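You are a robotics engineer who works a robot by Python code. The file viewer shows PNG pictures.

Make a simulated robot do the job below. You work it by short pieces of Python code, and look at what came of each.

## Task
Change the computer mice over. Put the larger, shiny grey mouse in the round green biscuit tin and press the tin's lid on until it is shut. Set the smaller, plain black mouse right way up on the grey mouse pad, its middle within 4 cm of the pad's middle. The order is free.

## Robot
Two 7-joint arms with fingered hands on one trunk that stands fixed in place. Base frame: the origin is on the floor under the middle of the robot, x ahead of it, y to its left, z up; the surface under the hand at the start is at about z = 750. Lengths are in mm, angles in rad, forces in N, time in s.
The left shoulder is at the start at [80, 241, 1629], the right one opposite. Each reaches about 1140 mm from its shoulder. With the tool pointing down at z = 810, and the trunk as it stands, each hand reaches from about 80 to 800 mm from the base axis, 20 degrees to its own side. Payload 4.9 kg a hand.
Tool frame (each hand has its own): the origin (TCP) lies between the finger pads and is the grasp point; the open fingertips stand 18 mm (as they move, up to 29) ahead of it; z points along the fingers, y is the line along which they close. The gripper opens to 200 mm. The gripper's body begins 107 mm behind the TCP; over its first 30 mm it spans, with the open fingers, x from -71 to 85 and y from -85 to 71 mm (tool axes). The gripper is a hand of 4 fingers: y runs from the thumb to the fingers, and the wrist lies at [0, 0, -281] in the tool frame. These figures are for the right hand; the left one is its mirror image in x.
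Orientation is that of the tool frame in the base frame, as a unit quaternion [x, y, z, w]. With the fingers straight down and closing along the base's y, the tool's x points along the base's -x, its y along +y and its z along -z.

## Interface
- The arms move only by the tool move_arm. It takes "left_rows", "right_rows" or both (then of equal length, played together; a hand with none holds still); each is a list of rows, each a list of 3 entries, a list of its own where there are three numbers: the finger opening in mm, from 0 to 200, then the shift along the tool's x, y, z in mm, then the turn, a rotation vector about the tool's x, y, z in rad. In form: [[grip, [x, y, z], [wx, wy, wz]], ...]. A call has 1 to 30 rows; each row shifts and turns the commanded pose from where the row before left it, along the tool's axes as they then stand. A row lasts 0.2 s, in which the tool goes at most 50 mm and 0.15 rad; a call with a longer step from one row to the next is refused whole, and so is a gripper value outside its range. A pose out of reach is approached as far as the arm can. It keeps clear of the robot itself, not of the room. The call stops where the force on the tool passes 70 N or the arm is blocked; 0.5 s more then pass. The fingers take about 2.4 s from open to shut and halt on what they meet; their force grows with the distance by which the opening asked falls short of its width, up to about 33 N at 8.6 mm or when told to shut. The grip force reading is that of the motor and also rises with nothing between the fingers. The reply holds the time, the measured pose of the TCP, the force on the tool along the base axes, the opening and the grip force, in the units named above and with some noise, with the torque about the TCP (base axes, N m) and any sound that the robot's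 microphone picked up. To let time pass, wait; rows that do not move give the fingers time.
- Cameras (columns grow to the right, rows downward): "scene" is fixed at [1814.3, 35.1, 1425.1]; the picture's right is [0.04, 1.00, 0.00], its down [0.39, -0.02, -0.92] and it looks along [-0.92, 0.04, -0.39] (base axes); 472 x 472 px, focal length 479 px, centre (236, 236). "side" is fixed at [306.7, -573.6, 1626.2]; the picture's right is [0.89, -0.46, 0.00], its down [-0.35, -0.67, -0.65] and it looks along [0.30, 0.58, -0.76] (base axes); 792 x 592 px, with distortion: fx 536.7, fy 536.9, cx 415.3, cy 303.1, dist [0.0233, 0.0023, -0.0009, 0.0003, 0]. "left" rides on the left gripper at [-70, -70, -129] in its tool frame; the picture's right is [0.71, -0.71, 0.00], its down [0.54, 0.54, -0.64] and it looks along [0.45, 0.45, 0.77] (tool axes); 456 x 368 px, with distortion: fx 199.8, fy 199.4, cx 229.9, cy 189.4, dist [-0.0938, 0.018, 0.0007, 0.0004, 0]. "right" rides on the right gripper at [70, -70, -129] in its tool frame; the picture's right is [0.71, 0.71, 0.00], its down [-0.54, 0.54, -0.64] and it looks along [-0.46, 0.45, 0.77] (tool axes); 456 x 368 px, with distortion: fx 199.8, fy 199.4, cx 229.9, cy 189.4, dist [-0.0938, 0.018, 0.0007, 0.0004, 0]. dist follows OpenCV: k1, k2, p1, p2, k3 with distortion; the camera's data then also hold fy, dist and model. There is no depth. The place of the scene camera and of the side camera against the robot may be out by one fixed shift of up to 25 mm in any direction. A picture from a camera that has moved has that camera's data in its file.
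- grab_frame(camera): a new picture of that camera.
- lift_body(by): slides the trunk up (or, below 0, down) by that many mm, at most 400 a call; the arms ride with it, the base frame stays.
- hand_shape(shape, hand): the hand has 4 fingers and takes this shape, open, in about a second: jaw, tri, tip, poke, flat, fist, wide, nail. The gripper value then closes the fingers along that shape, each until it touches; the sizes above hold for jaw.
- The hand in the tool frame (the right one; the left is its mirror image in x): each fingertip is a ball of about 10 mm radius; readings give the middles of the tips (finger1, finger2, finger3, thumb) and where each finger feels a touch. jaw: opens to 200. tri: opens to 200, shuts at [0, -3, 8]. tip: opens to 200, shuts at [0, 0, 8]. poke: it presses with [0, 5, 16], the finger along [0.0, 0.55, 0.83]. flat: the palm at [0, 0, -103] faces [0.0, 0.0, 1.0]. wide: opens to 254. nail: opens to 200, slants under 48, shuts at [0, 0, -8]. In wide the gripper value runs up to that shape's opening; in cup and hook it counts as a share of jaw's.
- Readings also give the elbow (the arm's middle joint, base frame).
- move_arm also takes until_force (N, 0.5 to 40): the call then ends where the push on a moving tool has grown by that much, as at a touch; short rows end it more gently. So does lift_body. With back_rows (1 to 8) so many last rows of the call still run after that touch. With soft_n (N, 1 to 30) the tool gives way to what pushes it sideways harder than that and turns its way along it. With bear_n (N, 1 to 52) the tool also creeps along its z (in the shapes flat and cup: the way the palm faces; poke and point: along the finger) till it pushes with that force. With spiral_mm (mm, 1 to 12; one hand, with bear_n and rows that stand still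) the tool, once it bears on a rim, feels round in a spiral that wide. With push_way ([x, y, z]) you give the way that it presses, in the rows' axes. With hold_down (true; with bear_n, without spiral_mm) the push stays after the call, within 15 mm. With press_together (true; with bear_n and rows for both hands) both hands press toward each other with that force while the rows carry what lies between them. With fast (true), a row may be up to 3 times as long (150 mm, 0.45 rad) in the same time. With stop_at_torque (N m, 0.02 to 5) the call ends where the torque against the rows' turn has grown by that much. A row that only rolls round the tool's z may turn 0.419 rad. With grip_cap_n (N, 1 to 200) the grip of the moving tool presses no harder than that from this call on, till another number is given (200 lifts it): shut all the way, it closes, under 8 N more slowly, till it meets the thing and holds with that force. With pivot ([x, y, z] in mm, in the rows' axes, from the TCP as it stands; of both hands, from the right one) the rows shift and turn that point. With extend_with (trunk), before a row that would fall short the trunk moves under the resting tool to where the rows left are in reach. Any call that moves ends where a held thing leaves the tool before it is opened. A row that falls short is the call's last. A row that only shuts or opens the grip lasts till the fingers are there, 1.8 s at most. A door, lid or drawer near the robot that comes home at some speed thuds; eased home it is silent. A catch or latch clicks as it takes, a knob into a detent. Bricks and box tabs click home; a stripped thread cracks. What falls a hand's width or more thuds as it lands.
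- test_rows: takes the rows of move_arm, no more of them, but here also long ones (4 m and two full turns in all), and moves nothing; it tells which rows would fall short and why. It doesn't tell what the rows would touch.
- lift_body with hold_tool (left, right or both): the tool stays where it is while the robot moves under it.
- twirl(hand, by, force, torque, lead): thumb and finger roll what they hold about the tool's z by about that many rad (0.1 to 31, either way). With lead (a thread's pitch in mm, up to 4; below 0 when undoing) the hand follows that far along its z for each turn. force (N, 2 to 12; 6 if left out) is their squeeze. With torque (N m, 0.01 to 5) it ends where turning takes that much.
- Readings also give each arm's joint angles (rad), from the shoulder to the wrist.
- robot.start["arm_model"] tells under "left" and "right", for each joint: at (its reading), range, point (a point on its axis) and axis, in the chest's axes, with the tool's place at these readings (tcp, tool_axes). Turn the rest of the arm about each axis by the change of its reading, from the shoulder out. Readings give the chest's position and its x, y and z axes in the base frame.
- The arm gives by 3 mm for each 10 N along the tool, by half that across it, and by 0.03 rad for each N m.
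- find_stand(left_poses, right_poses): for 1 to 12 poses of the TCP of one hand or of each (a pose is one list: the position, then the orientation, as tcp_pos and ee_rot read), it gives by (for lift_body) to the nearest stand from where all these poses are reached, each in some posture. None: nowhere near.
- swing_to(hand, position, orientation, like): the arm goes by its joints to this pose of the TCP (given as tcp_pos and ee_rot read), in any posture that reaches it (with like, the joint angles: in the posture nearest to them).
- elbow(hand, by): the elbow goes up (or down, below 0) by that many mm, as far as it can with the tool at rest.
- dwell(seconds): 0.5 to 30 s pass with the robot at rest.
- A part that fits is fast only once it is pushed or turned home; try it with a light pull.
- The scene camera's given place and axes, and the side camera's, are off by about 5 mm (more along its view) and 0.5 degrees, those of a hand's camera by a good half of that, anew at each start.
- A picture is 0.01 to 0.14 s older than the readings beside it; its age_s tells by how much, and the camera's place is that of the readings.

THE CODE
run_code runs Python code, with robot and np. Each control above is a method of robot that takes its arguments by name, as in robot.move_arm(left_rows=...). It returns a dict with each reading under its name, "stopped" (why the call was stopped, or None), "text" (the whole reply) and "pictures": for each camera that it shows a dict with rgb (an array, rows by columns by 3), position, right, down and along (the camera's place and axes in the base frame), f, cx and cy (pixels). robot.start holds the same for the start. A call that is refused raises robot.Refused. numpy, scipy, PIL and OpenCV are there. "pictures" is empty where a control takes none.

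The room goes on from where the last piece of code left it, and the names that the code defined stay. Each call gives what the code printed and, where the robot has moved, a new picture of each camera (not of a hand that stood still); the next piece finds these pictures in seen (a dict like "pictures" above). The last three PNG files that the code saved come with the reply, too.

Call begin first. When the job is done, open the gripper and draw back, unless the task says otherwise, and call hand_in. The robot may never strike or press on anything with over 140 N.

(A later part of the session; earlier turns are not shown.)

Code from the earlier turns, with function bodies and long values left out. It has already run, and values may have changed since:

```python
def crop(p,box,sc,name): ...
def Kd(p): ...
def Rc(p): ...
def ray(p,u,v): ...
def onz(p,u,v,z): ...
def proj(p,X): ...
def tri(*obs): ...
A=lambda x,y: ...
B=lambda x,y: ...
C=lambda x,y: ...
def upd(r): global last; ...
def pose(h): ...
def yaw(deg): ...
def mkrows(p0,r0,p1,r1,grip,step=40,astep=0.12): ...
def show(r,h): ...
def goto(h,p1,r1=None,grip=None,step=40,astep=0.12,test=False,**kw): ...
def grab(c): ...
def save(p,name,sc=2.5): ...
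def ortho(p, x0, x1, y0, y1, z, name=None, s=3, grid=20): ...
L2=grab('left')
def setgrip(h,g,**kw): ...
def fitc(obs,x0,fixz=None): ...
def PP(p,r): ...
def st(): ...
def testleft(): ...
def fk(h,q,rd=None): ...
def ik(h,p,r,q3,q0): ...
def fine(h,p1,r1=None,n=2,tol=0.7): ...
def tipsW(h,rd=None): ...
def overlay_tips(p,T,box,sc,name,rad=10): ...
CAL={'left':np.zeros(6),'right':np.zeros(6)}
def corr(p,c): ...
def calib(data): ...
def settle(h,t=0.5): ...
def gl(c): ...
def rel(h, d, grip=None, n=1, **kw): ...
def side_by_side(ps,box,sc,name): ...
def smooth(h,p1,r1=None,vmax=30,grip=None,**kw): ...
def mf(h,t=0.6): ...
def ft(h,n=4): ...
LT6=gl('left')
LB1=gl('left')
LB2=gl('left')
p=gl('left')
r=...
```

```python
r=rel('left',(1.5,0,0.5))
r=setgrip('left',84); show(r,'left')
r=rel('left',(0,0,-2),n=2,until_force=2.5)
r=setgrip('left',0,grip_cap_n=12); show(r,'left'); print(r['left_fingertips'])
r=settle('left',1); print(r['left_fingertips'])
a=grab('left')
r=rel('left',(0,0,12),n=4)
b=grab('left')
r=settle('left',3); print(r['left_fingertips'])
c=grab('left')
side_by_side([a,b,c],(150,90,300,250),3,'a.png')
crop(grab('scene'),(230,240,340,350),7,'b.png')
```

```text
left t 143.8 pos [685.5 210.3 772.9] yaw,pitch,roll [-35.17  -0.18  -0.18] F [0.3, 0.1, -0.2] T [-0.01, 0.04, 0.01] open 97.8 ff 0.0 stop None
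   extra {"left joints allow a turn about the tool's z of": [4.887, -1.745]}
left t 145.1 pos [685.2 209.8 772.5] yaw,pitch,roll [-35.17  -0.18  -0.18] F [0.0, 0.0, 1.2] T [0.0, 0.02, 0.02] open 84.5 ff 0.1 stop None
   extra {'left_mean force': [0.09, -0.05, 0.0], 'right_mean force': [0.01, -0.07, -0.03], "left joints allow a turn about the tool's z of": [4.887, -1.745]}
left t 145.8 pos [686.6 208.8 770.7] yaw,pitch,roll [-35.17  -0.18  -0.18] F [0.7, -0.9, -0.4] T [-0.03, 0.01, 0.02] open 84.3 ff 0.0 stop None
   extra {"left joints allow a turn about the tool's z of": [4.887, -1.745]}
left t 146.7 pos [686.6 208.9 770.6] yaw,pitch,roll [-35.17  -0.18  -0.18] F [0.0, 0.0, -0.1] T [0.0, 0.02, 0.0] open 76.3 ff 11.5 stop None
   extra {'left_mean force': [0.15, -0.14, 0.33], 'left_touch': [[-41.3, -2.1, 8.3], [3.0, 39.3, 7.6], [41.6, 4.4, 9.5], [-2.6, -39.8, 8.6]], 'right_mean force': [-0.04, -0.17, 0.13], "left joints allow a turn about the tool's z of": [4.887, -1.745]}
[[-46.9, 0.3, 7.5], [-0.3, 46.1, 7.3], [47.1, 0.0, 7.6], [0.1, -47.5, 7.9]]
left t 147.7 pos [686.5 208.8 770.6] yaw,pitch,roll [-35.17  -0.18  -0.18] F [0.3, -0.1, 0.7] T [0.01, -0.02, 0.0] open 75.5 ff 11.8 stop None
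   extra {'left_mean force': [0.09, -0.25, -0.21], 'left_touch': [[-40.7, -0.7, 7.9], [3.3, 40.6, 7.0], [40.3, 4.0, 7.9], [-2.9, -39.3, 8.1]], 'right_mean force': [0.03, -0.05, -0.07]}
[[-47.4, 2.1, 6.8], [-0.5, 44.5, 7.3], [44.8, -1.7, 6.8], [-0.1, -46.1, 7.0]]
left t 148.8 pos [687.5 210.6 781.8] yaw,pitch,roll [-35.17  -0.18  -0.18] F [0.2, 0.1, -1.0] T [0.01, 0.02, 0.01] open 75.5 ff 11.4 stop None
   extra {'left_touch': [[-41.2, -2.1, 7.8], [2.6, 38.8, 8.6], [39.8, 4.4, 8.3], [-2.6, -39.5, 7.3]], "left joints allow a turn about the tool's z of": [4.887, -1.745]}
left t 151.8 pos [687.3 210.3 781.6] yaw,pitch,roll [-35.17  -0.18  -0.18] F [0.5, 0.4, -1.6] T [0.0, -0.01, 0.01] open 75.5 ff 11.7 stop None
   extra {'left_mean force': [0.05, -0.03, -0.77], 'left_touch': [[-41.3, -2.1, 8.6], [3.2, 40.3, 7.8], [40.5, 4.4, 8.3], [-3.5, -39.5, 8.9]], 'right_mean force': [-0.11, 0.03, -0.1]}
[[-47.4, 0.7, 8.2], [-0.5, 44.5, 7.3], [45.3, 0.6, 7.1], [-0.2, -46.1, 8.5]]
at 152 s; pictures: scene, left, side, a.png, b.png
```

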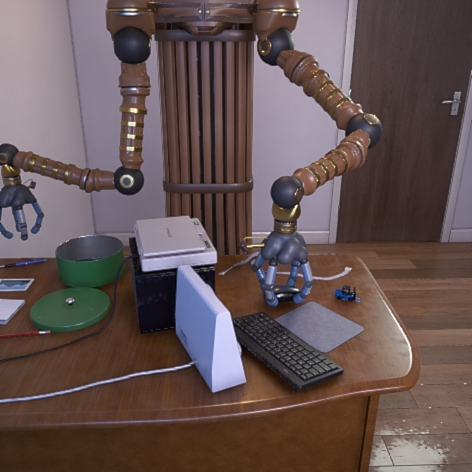

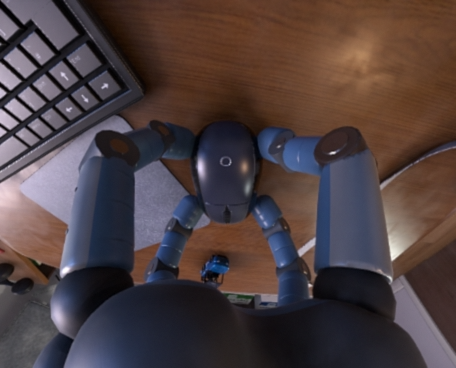

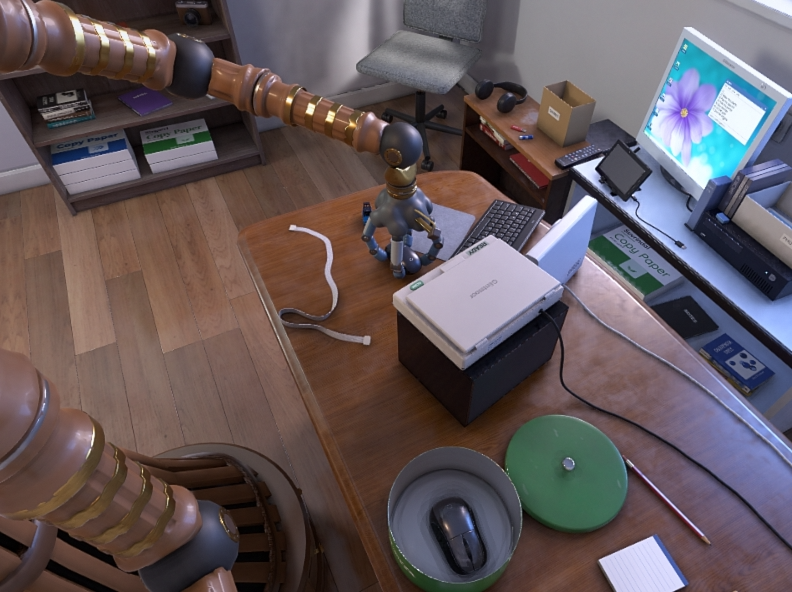

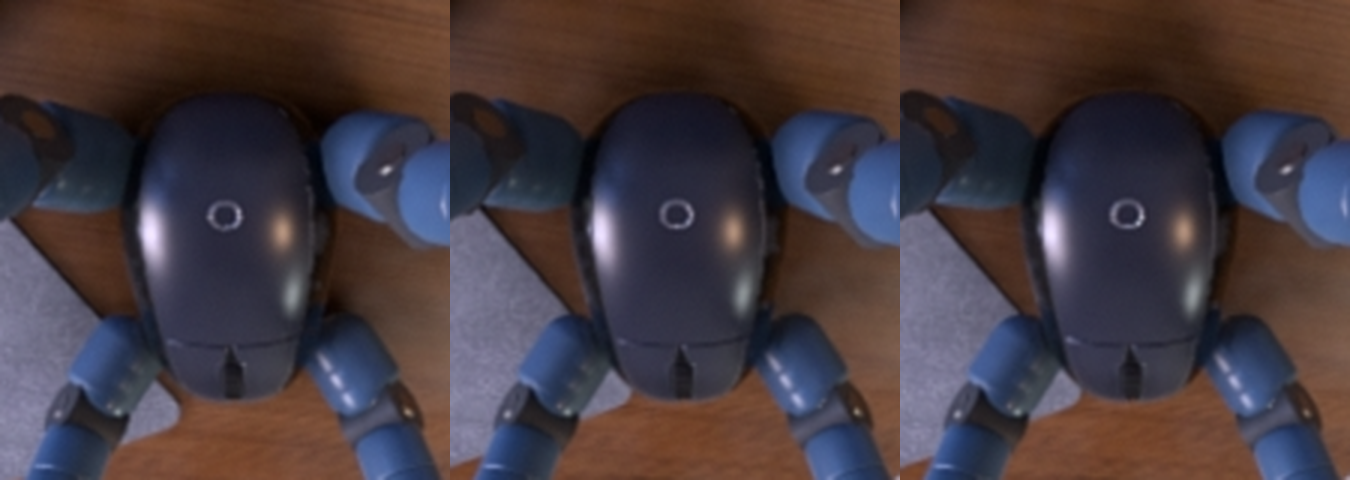

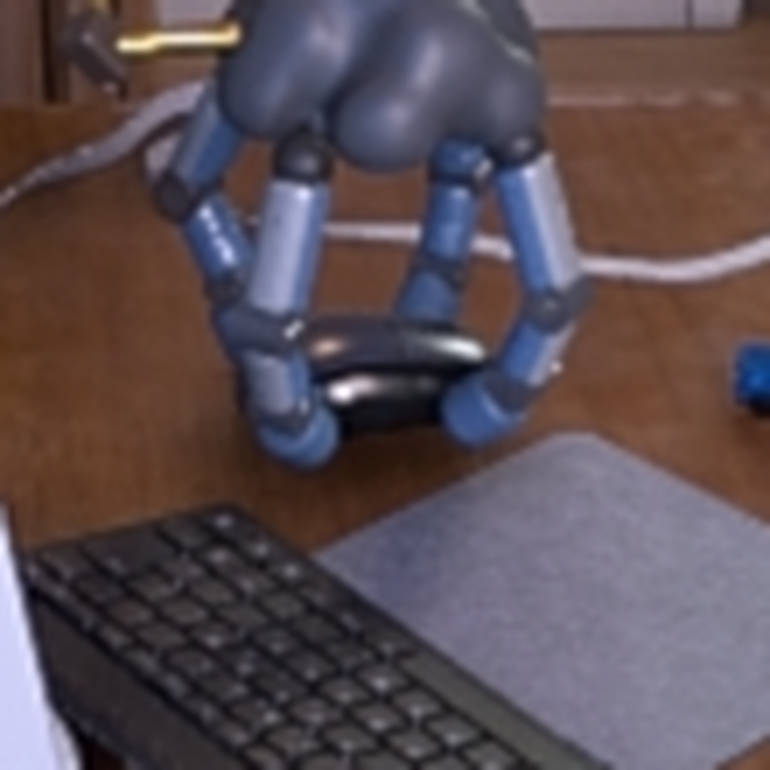

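```python
ortho(corr(L2,'left'),660,940,150,430,753,'a.png',s=3.4)
r=rel('left',(0,0,30),n=4)
r=smooth('left',(802,288,812),yaw(-7),vmax=20); settle('left')
p=gl('left'); ortho(p,660,940,150,430,753,'b.png',s=3.4)
```

```text
left t 153.0 pos [686.3 210.6 812.1] yaw,pitch,roll [-35.17  -0.18  -0.18] F [0.4, 1.0, -1.8] T [0.03, 0.03, -0.01] open 75.5 ff 12.3 stop None
   extra {'left_touch': [[-40.9, -2.7, 7.8], [3.4, 39.7, 8.9], [40.0, 3.9, 7.5], [-3.3, -39.8, 9.0]], "left joints allow a turn about the tool's z of": [4.887, -1.745]}
left t 155.6 pos [801.5 287.  814.2] yaw,pitch,roll [-7.11  0.2   0.47] F [0.3, -0.2, -1.7] T [0.0, 0.02, 0.02] open 75.5 ff 12.1 stop None
   extra {'left_touch': [[-41.1, -1.8, 9.1], [4.1, 39.9, 7.5], [39.4, 4.4, 7.8], [-3.2, -40.2, 7.9]], "left joints allow a turn about the tool's z of": [4.887, -1.222]}
left t 156.1 pos [801.3 287.  814.2] yaw,pitch,roll [-7.11  0.09  0.46] F [-0.3, -0.4, -0.1] T [0.0, -0.01, -0.01] open 75.5 ff 12.1 stop None
   extra {'left_mean force': [-0.26, 0.16, -0.68], 'left_touch': [[-41.5, -2.0, 7.9], [4.1, 40.7, 7.9], [39.7, 4.0, 8.0], [-2.7, -39.4, 8.0]], 'right_mean force': [-0.02, -0.05, -0.22]}
at 156 s; pictures: scene, left, side, a.png, b.png
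```

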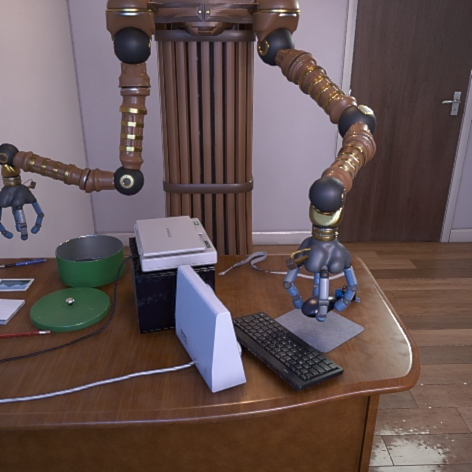

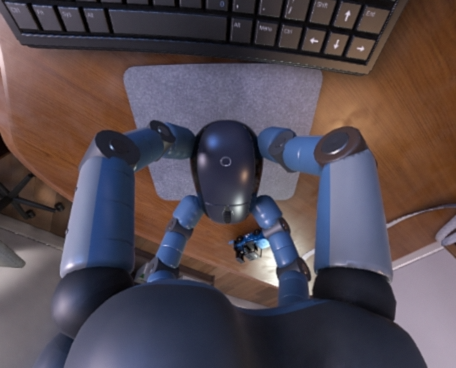

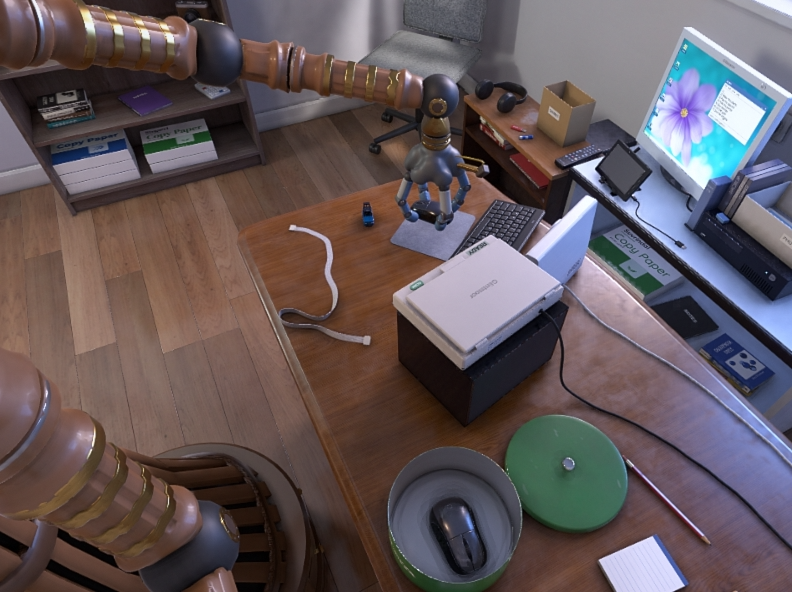

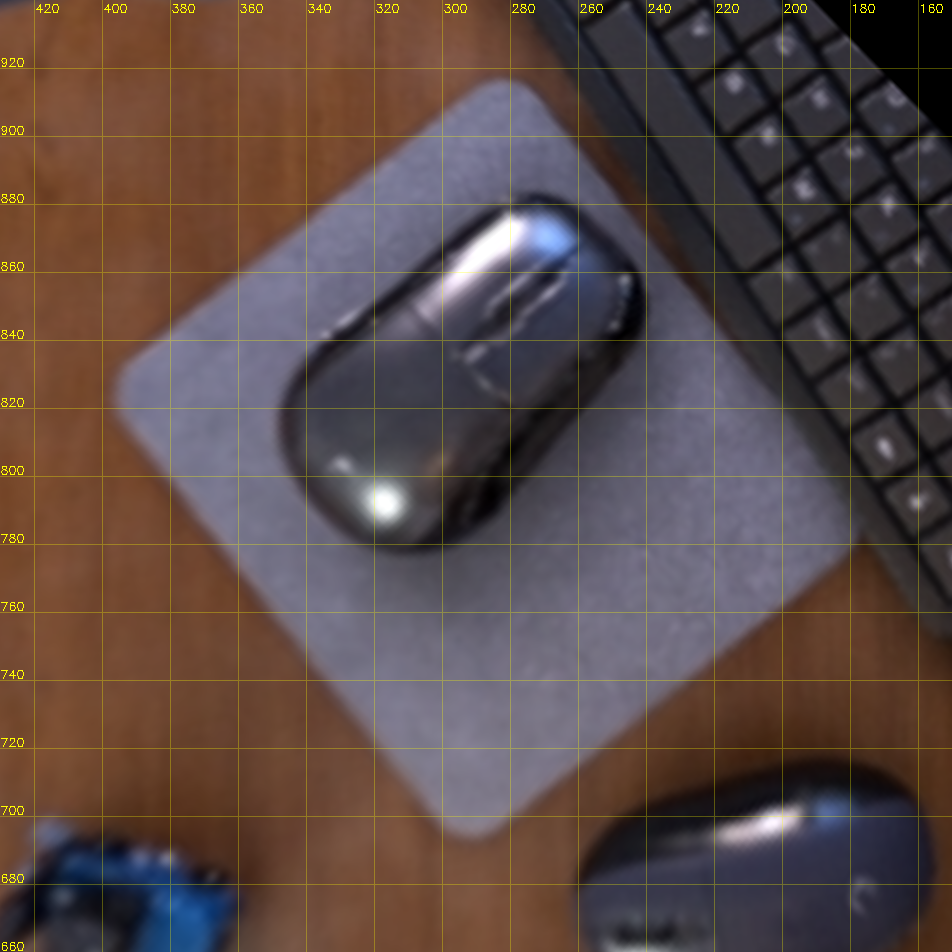

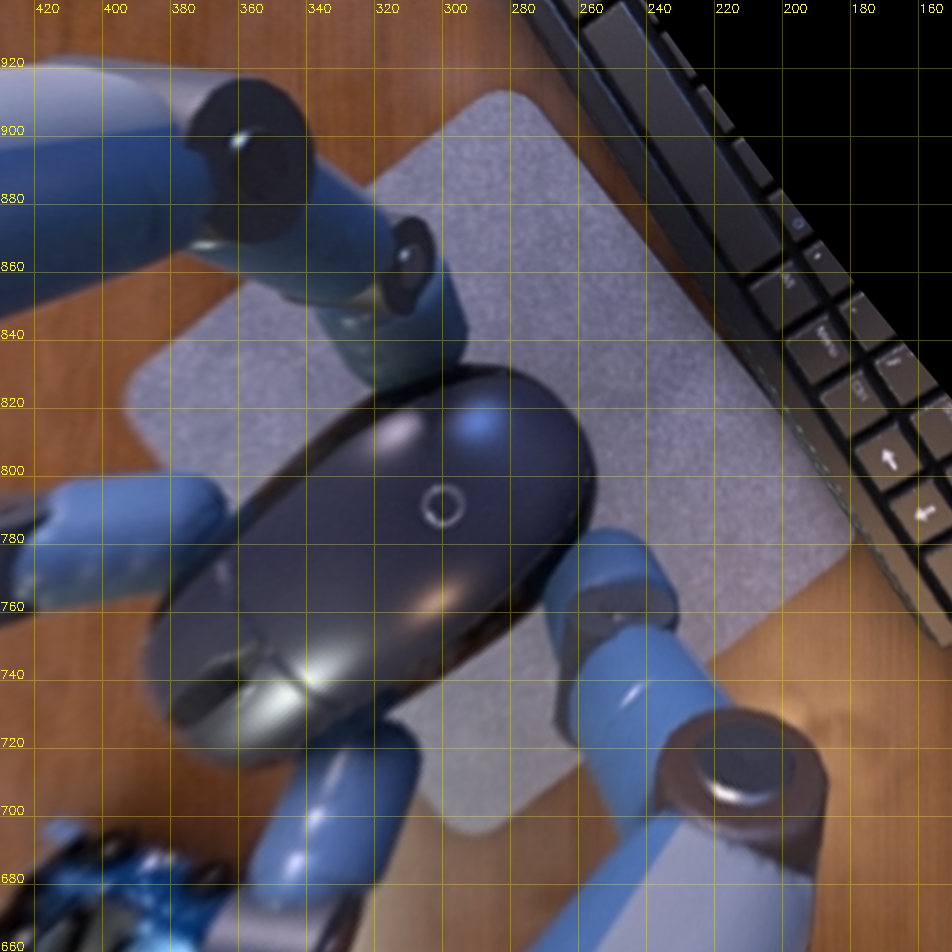

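```python
r=goto('left',(804,286,784),yaw(-7),step=10)
r=goto('left',(804,286,768),yaw(-7),step=1.5,until_force=2.5)
print(ft('left',1))
if r['stopped']:
    r=setgrip('left',100); show(r,'left')
    r=rel('left',(0,0,20),n=3)
    r=rel('left',(0,0,90),grip=140,n=4); settle('left')
    p=gl('left'); ortho(p,660,940,150,430,758,'a.png',s=3.4)
    crop(grab('scene'),(250,260,380,380),7,'b.png')
```

```text
left t 157.2 pos [805.  286.9 783.2] yaw,pitch,roll [-6.65  0.   -0.  ] F [0.5, -0.9, -1.1] T [-0.01, 0.02, -0.04] open 75.5 ff 12.2 stop None
   extra {'left_touch': [[-40.0, -2.4, 7.8], [3.2, 40.1, 8.1], [40.2, 3.7, 8.3], [-3.0, -39.8, 8.1]], "left joints allow a turn about the tool's z of": [4.887, -1.222]}
left t 159.5 pos [803.4 285.5 774. ] yaw,pitch,roll [-7.11  0.   -0.  ] F [-1.1, -0.1, 0.7] T [0.02, 0.04, 0.0] open 75.4 ff 11.8 stop stopped in row 9 (left hand): the force on the tool changed by as much as was asked; the commanded pose now lies on the row's line, as far along as the tool got
   extra {'left_touch': [[-39.8, -1.9, 7.7], [4.2, 39.9, 7.3], [39.8, 3.7, 7.6], [-2.8, -39.9, 8.1]], "left joints allow a turn about the tool's z of": [4.887, -1.222], 'stopped in row 9 (left hand)': "the force on the tool changed by as much as was asked; the commanded pose now lies on the row's line, as far along as the tool got"}
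(array([0.07, 0.25, 0.5 ]), array([ 0.03,  0.04, -0.02]))
left t 161.4 pos [803.3 285.7 773.8] yaw,pitch,roll [-7.11 -0.11 -0.12] F [-0.2, 0.7, -0.1] T [0.0, 0.02, -0.02] open 100.7 ff 0.0 stop None
   extra {'left_mean force': [-0.17, 0.03, 0.41], 'right_mean force': [-0.18, 0.08, -0.16], "left joints allow a turn about the tool's z of": [4.887, -1.222]}
left t 162.4 pos [803.9 287.4 793. ] yaw,pitch,roll [-7.11 -0.11 -0.12] F [1.1, 0.3, 0.1] T [0.0, 0.01, 0.03] open 100.7 ff 0.0 stop None
   extra {"left joints allow a turn about the tool's z of": [4.887, -1.222]}
left t 163.7 pos [801.6 287.4 884.2] yaw,pitch,roll [-7.11 -0.22 -0.13] F [-0.2, 0.7, 0.4] T [0.0, 0.04, -0.01] open 137.1 ff 0.0 stop None
   extra {"left joints allow a turn about the tool's z of": [4.887, -1.047]}
left t 164.2 pos [801.6 287.5 883.9] yaw,pitch,roll [-7.11 -0.11 -0.12] F [0.3, -0.8, -0.3] T [0.01, -0.02, 0.01] open 137.1 ff 0.0 stop None
   extra {'left_mean force': [-0.09, 0.06, -0.25], 'right_mean force': [-0.15, 0.05, 0.13]}
at 164 s; pictures: scene, left, side, a.png, b.png
```

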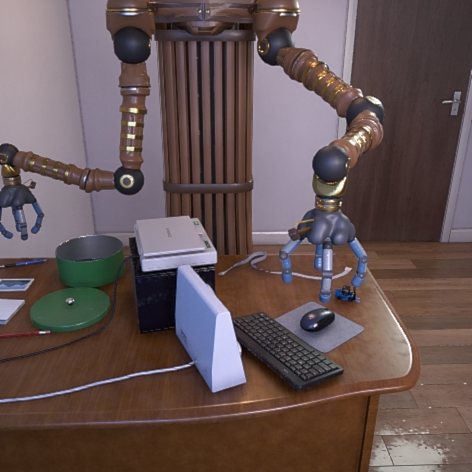

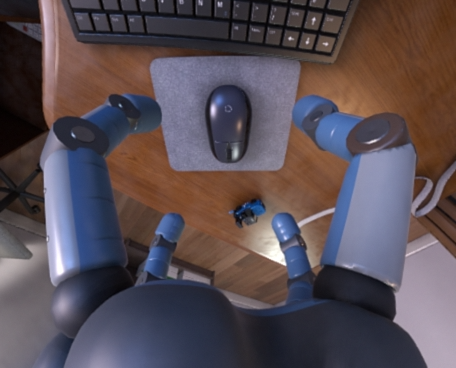

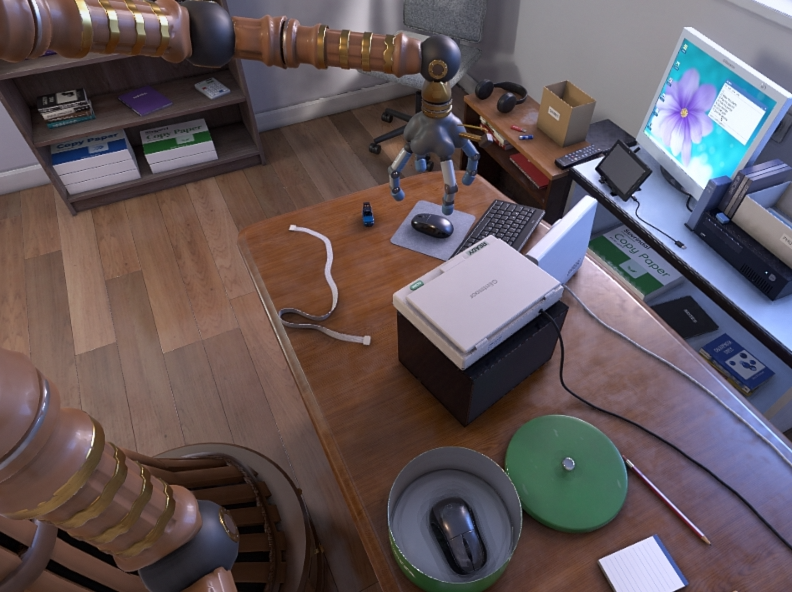

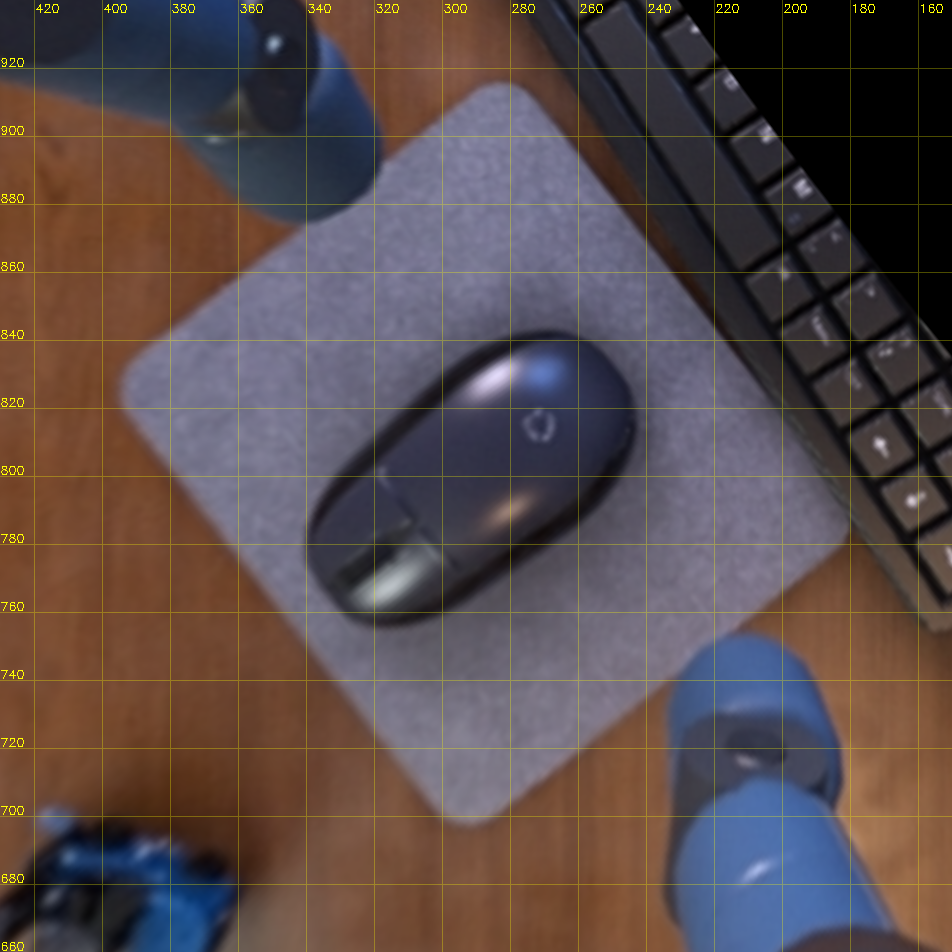

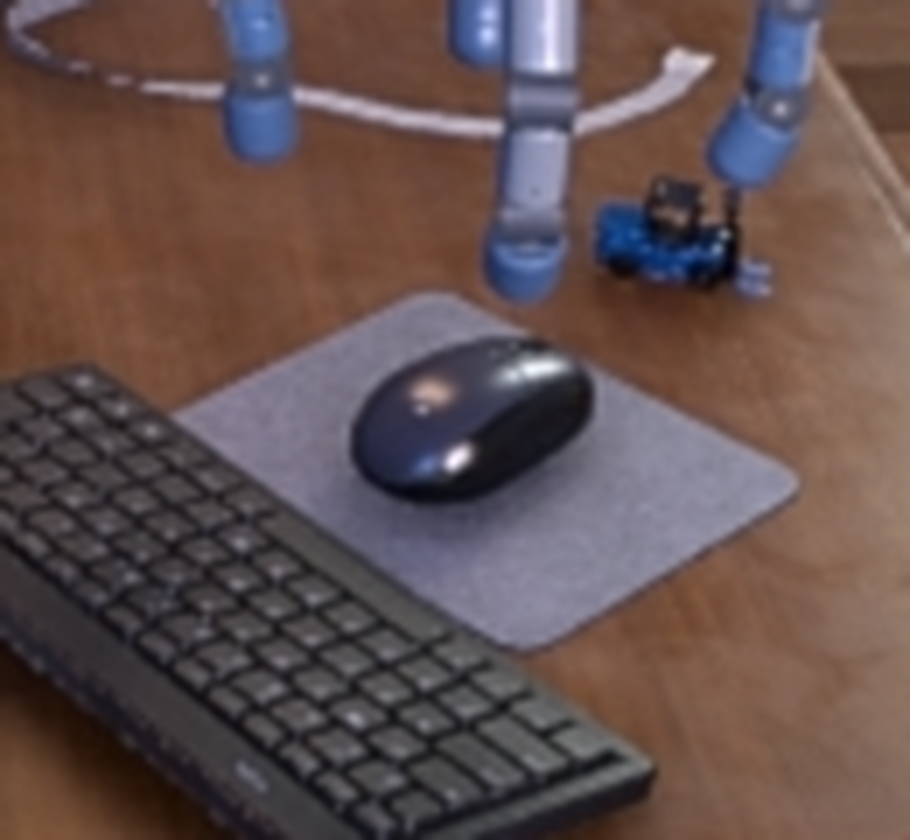

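```python
r=smooth('left',(700,400,1020),yaw(-7),vmax=45,grip=140);st()
p0,r0=pose('right')
A1=np.array((190,-660,960.));A2=np.array((500,-480,960.));A3=np.array((715,-350,900.))
rows=mkrows(p0,r0,A1,yaw(-45),110,step=60)+mkrows(A1,yaw(-45),A2,yaw(-20),110,step=60)+mkrows(A2,yaw(-20),A3,yaw(0),110,step=60)+mkrows(A3,yaw(0),(715,-350,778),yaw(0),110,step=60)
t=robot.test_rows(right_rows=rows)['text'];print(t)
if t.startswith('every'):
    r=smooth('right',A1,yaw(-45),vmax=40,grip=110);st()
    r=smooth('right',(345,-570,960),yaw(-33),vmax=40);st()
    r=smooth('right',A2,yaw(-20),vmax=40);st()
```

```text
left t 166.2 pos [ 702.4  401.2 1017.7] yaw,pitch,roll [-7.11 -0.22 -0.13] F [0.3, 0.0, -0.3] T [-0.02, 0.01, 0.0] open 137.1 ff 0.1 stop None
   extra {"left joints allow a turn about the tool's z of": [5.061, -1.047]}
  left elbow [330.9, 587.7, 1251.2] q [1.042, 1.255, -1.445, 1.653, 1.262, -1.709, 2.016]
  right elbow [162.8, -275.0, 950.7] q [-0.077, 0.187, 1.592, 1.902, -0.204, -1.895, -2.107]
every row is in reach
right fingertips at the last pose, as now bent (base frame): [[675.0, -351.0, 769.0], [714.0, -312.0, 769.0], [753.0, -351.0, 769.0], [714.0, -391.0, 769.0]]
right t 169.3 pos [ 190.7 -661.3  958.4] yaw,pitch,roll [-44.92   0.09  -0.21] F [-0.1, -0.2, -0.3] T [0.0, 0.02, 0.02] open 109.5 ff 0.1 stop None
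   extra {"right joints allow a turn about the tool's z of": [6.283, 0.0]}
  left elbow [329.7, 589.1, 1255.5] q [1.045, 1.255, -1.447, 1.658, 1.262, -1.71, 2.018]
  right elbow [393.4, -338.6, 1083.5] q [0.175, 0.815, 1.538, 2.22, -0.934, -2.019, -3.016]
right t 172.1 pos [ 342.6 -570.1  960.3] yaw,pitch,roll [-33.24  -0.03   0.11] F [-0.3, 0.5, 0.1] T [-0.03, -0.02, -0.01] open 109.5 ff 0.1 stop None
   extra {"right joints allow a turn about the tool's z of": [6.283, -0.175]}
  left elbow [329.7, 589.1, 1255.5] q [1.045, 1.255, -1.447, 1.658, 1.262, -1.71, 2.018]
  right elbow [445.4, -186.1, 1136.9] q [-0.258, 0.972, 1.646, 2.255, -1.04, -1.89, -2.925]
right t 174.2 pos [ 500.2 -479.   961.8] yaw,pitch,roll [-19.45   0.09   0.13] F [0.3, 0.2, -0.2] T [-0.03, 0.01, -0.02] open 109.5 ff 0.1 stop None
   extra {"right joints allow a turn about the tool's z of": [5.934, -0.349]}
  left elbow [329.7, 589.1, 1255.5] q [1.045, 1.255, -1.447, 1.66, 1.262, -1.71, 2.019]
  right elbow [434.3, -81.2, 1163.1] q [-0.532, 1.044, 1.588, 2.096, -1.096, -1.817, -2.738]
at 174 s; pictures: scene, right, left, side
```

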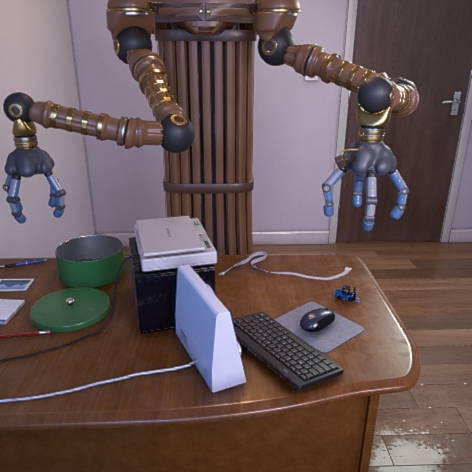

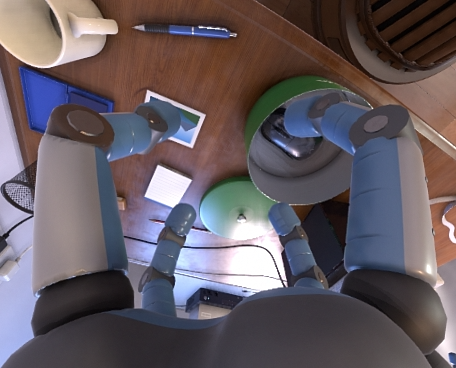

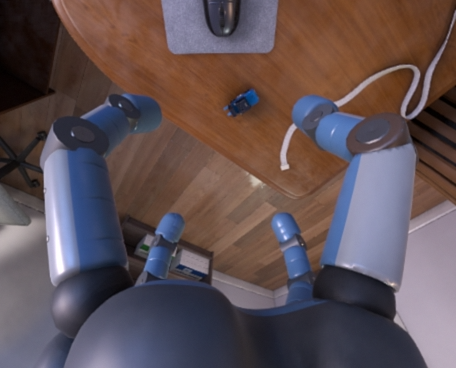

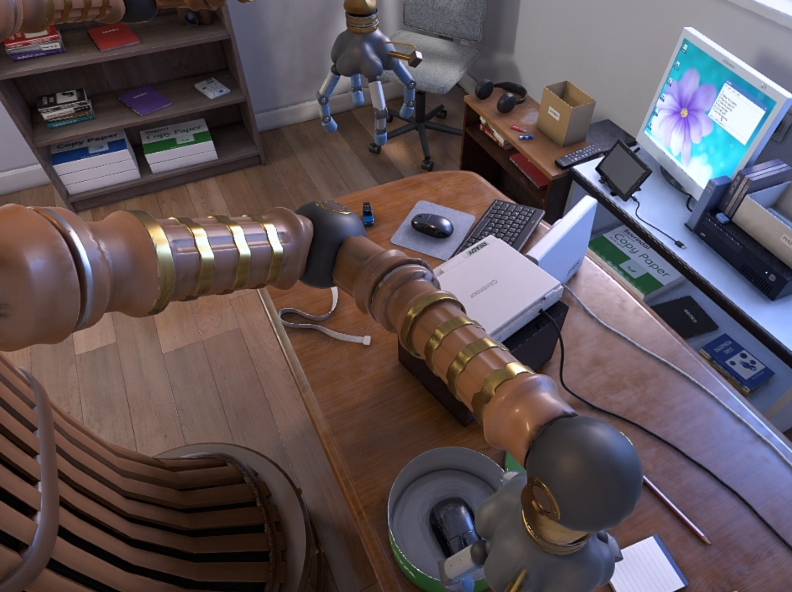

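```python
r=smooth('right',(497,-341,930),yaw(-45),vmax=35);settle('right');st()
RC=grab('right');TR=tipsW('right');print(proj(RC,TR))
overlay_tips(RC,TR,(130,70,330,260),5,'a.png')
```

```text
right t 176.2 pos [ 499.5 -342.1  927.5] yaw,pitch,roll [-45.03  -0.06  -0.15] F [0.5, -0.3, -0.2] T [0.01, -0.02, -0.03] open 109.5 ff 0.1 stop None
   extra {"right joints allow a turn about the tool's z of": [5.411, -1.047]}
right t 176.7 pos [ 499.5 -342.   927.7] yaw,pitch,roll [-45.18  -0.06  -0.15] F [-1.3, 0.3, 0.1] T [0.01, 0.02, 0.0] open 109.5 ff 0.0 stop None
   extra {'left_mean force': [-0.19, 0.54, 0.18], 'right_mean force': [0.1, -0.18, 0.2]}
  left elbow [329.7, 589.1, 1255.5] q [1.044, 1.255, -1.445, 1.66, 1.262, -1.712, 2.021]
  right elbow [360.9, 49.3, 1195.1] q [-0.901, 1.143, 1.794, 2.208, -1.093, -1.655, -2.119]
[[292.89 120.84]
 [274.96 210.12]
 [183.77 209.63]
 [165.04 119.7 ]]
at 177 s; pictures: scene, right, side, a.png
```

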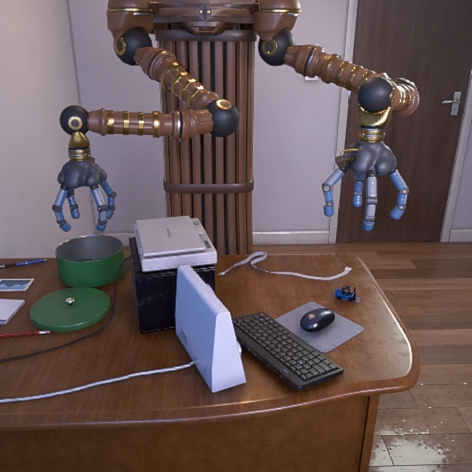

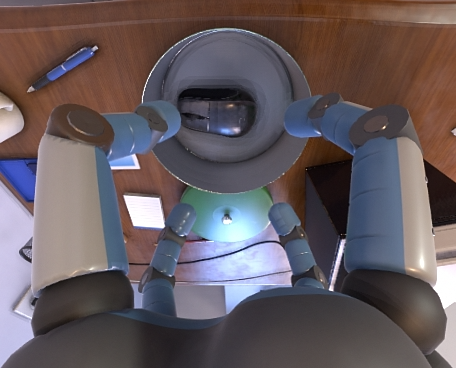

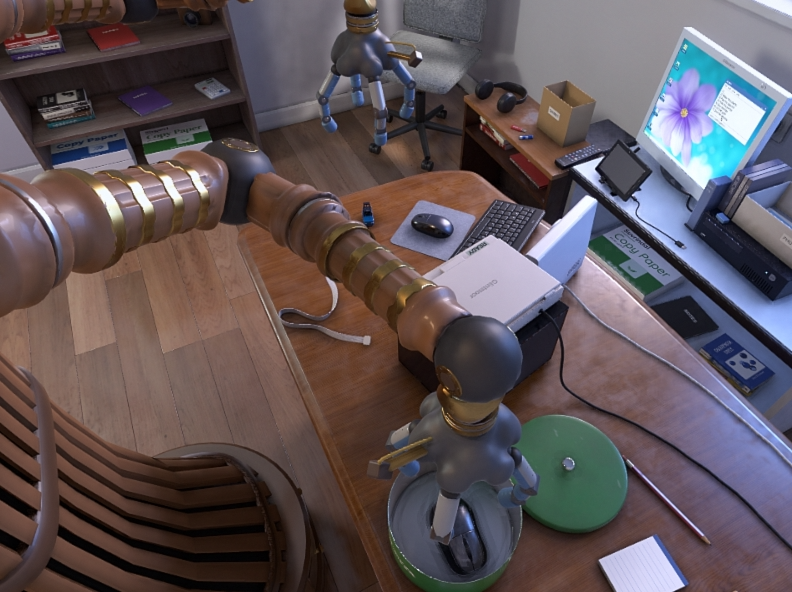

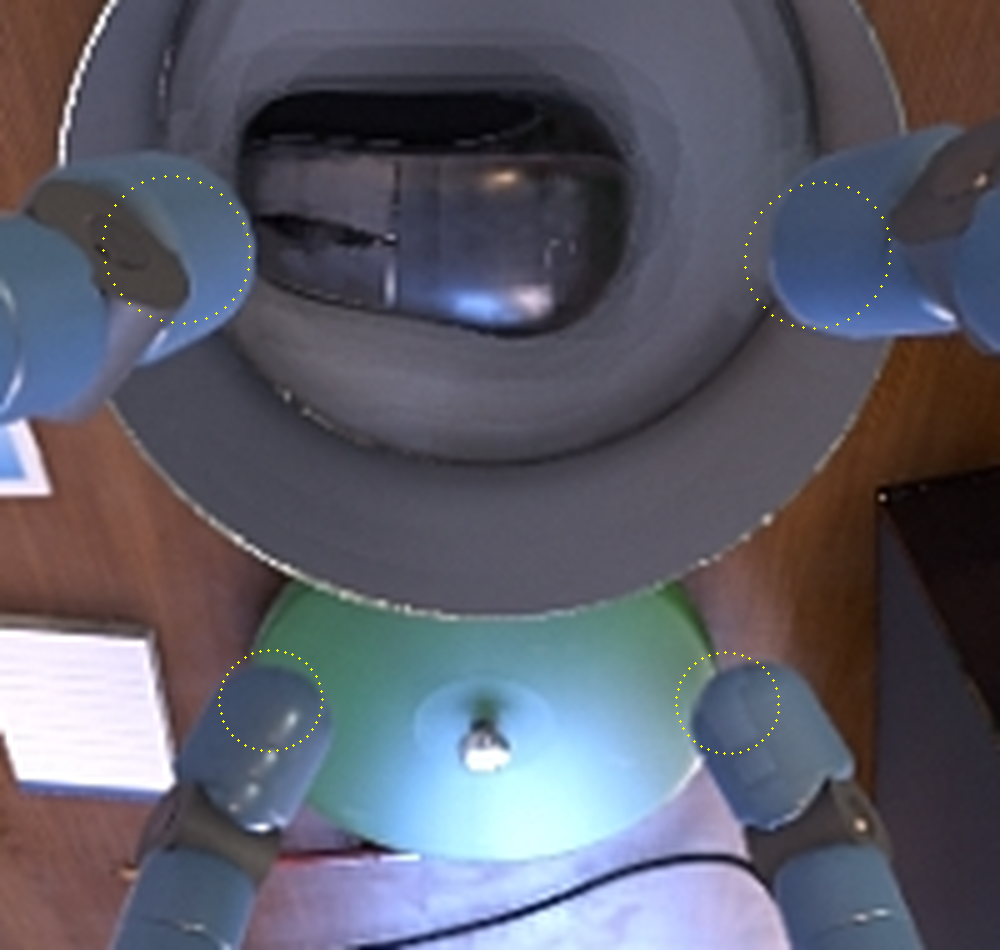

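```python
uv=np.array([(845,257),(747,714),(279,717),(181,253)])/5+np.array([130,70])-.5
c,f=calib([(RC,TR,uv)]);print(c[:3],np.degrees(c[3:]),f[6:]*.5);CAL['right']=c
overlay_tips(corr(RC,'right'),TR,(130,70,330,260),5,'a.png')
r=setgrip('right',200); settle('right')
RT1=gl('right')
r=smooth('right',(497,-341,875),yaw(-45),vmax=25);settle('right');st()
RT2=gl('right')
ortho(RT1,380,620,-460,-220,829.5,'b.png',s=4,grid=10)
ortho(RT2,380,620,-460,-220,829.5,'c.png',s=4,grid=10)
```

```text
[-2.15 -1.74  5.06] [ 0.08 -0.1   0.22] [-0.09  0.02 -0.1   0.26 -0.07 -0.47  0.15  0.08]
right t 178.8 pos [ 499.5 -342.   927.7] yaw,pitch,roll [-45.18  -0.06  -0.15] F [-0.7, 0.5, 0.5] T [0.0, -0.01, -0.02] open 199.0 ff 0.0 stop None
   extra {'left_mean force': [-0.29, -0.19, 0.31], 'right_mean force': [0.04, -0.15, 0.18]}
right t 180.0 pos [ 495.1 -341.5  876.1] yaw,pitch,roll [-45.18  -0.06  -0.15] F [-0.2, -0.3, -0.1] T [0.02, 0.01, 0.02] open 199.0 ff 0.0 stop None
   extra {"right joints allow a turn about the tool's z of": [5.585, -1.222]}
right t 180.5 pos [ 495.  -341.6  876.4] yaw,pitch,roll [-45.18  -0.06  -0.15] F [0.0, -0.7, -0.4] T [-0.01, 0.02, 0.01] open 199.0 ff 0.1 stop None
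   extra {'left_mean force': [0.14, 0.24, -0.53], 'right_mean force': [0.03, 0.18, -0.12]}
  left elbow [329.7, 589.1, 1255.5] q [1.044, 1.255, -1.445, 1.66, 1.262, -1.712, 2.021]
  right elbow [350.1, 48.7, 1170.5] q [-0.92, 1.096, 1.892, 2.155, -1.0, -1.588, -2.093]
at 181 s; pictures: scene, right, side, a.png, b.png, c.png
```

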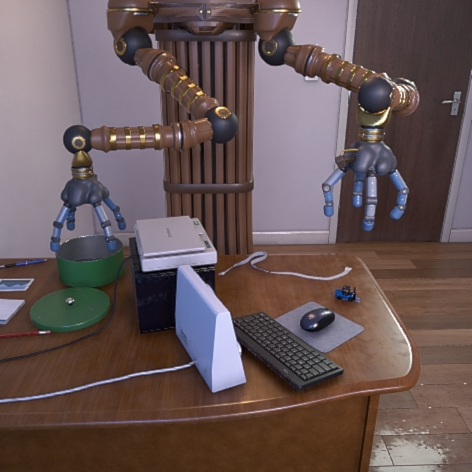

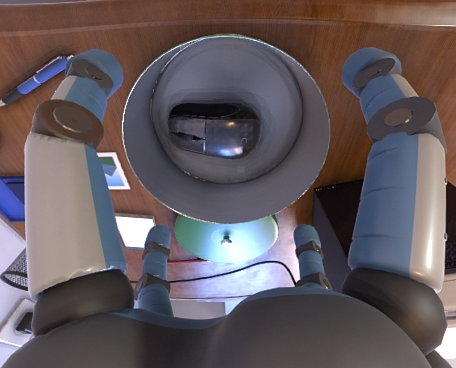

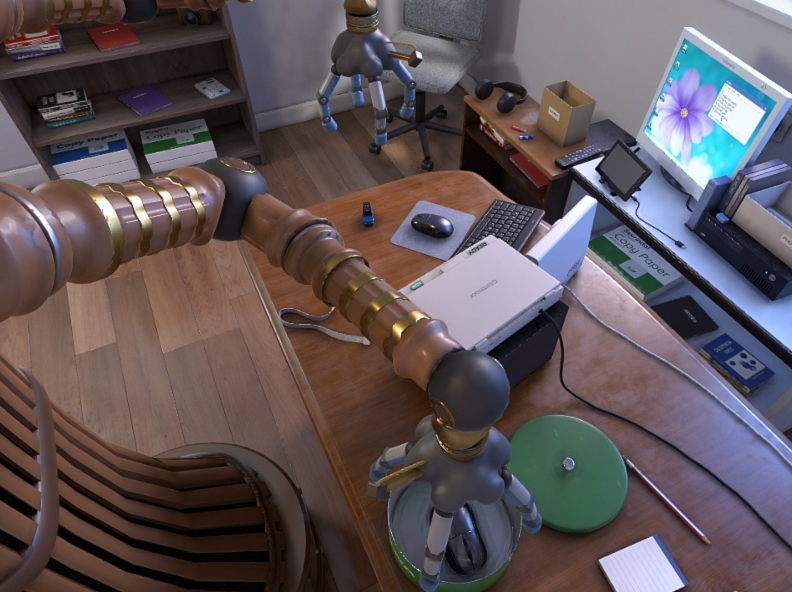

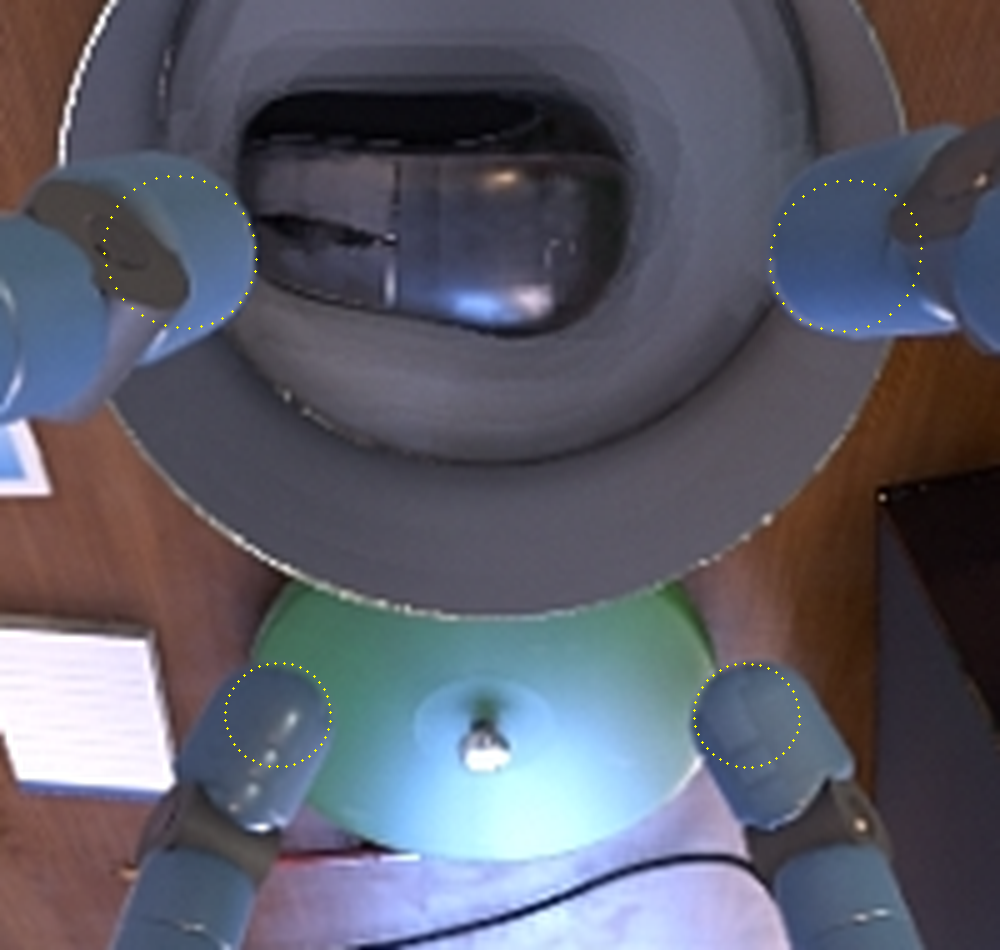

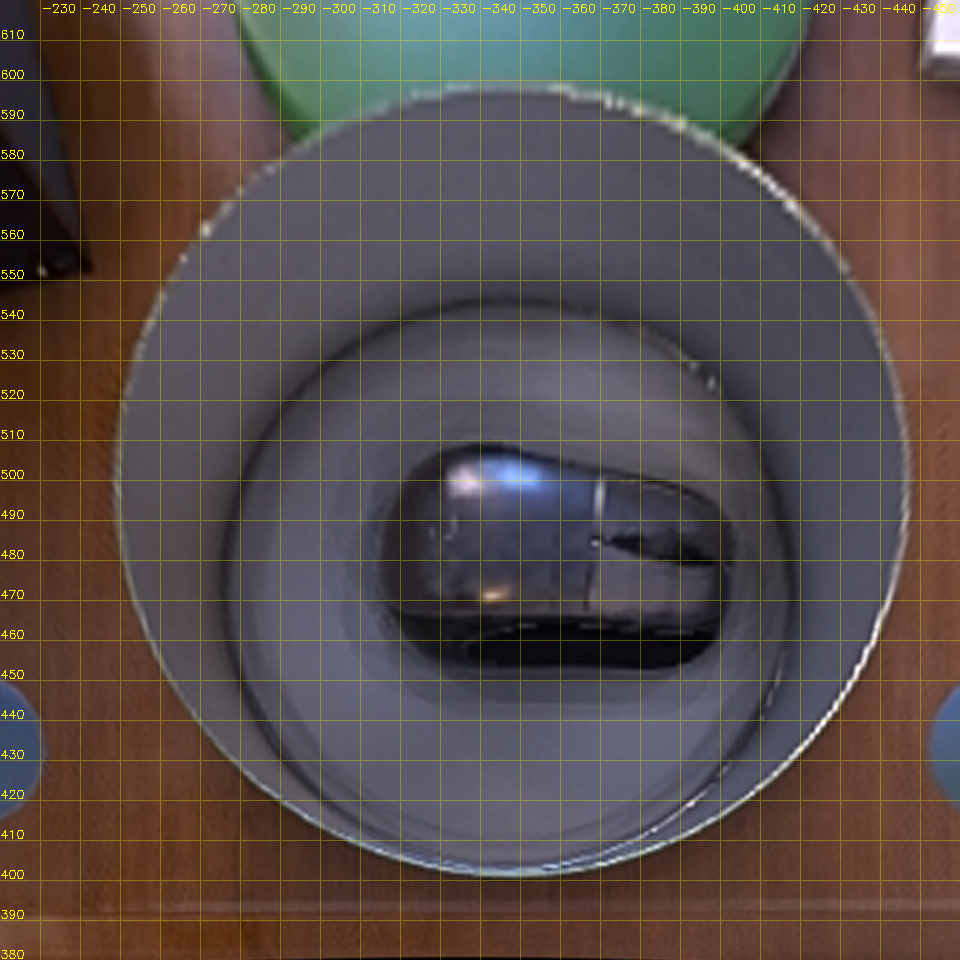

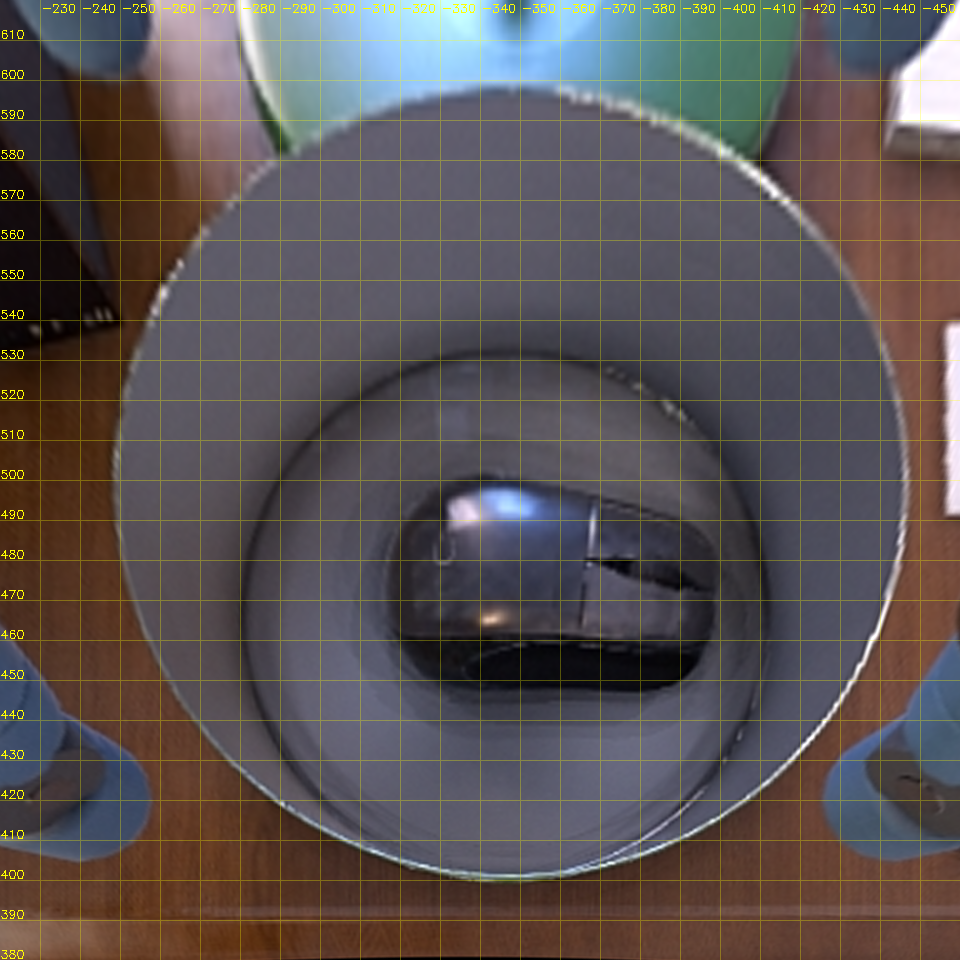

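```python
r=smooth('right',(497,-345,900),yaw(-45),vmax=25,grip=110)
r=smooth('right',(715,-352,880),yaw(-45),vmax=35,grip=110);settle('right');st()
RL1=gl('right')
r=smooth('right',(715,-352,815),yaw(-45),vmax=25,grip=110);settle('right');st()
RL2=gl('right')
ortho(RL1,595,835,-472,-232,764,'a.png',s=4,grid=10)
ortho(RL2,595,835,-472,-232,764,'b.png',s=4,grid=10)
crop(RL2,(190,110,270,190),10,'c.png')
```

```text
right t 181.6 pos [ 497.7 -344.7  899.4] yaw,pitch,roll [-45.03  -0.03   0.36] F [0.4, -0.7, 0.5] T [-0.02, 0.0, 0.0] open 148.4 ff 0.0 stop None
   extra {"right joints allow a turn about the tool's z of": [5.411, -1.222]}
right t 184.0 pos [ 716.1 -352.6  881.8] yaw,pitch,roll [-45.18   0.04  -0.11] F [0.7, 0.3, 0.6] T [0.0, 0.02, 0.04] open 109.4 ff 0.1 stop None
   extra {"right joints allow a turn about the tool's z of": [4.712, -1.92]}
right t 184.5 pos [ 716.  -352.4  881.7] yaw,pitch,roll [-45.13  -0.21  -0.09] F [0.7, -0.1, -0.7] T [0.0, -0.02, 0.02] open 109.4 ff 0.0 stop None
   extra {'left_mean force': [0.29, -0.17, 0.24], 'right_mean force': [-0.04, -0.04, -0.12]}
  left elbow [330.8, 588.1, 1254.4] q [1.045, 1.255, -1.445, 1.663, 1.264, -1.712, 2.021]
  right elbow [440.0, -42.0, 1210.0] q [-0.606, 1.168, 1.63, 1.532, -1.164, -1.497, -1.737]
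right t 186.1 pos [ 714.  -352.4  814.2] yaw,pitch,roll [-44.77   0.3   -0.12] F [-0.7, 0.4, 0.3] T [0.01, -0.03, 0.02] open 109.4 ff 0.0 stop None
   extra {"right joints allow a turn about the tool's z of": [4.712, -1.745]}
right t 186.6 pos [ 714.1 -352.4  814.3] yaw,pitch,roll [-44.77   0.3   -0.12] F [-0.2, 0.3, -0.3] T [-0.02, -0.03, -0.03] open 109.4 ff 0.1 stop None
   extra {'left_mean force': [-0.46, -0.06, 0.21], 'right_mean force': [0.09, -0.05, -0.03]}
  left elbow [330.1, 587.2, 1254.6] q [1.045, 1.253, -1.447, 1.662, 1.26, -1.71, 2.019]
  right elbow [433.5, -57.2, 1181.5] q [-0.586, 1.089, 1.674, 1.436, -1.101, -1.417, -1.702]
at 187 s; pictures: scene, right, side, a.png, b.png, c.png
```

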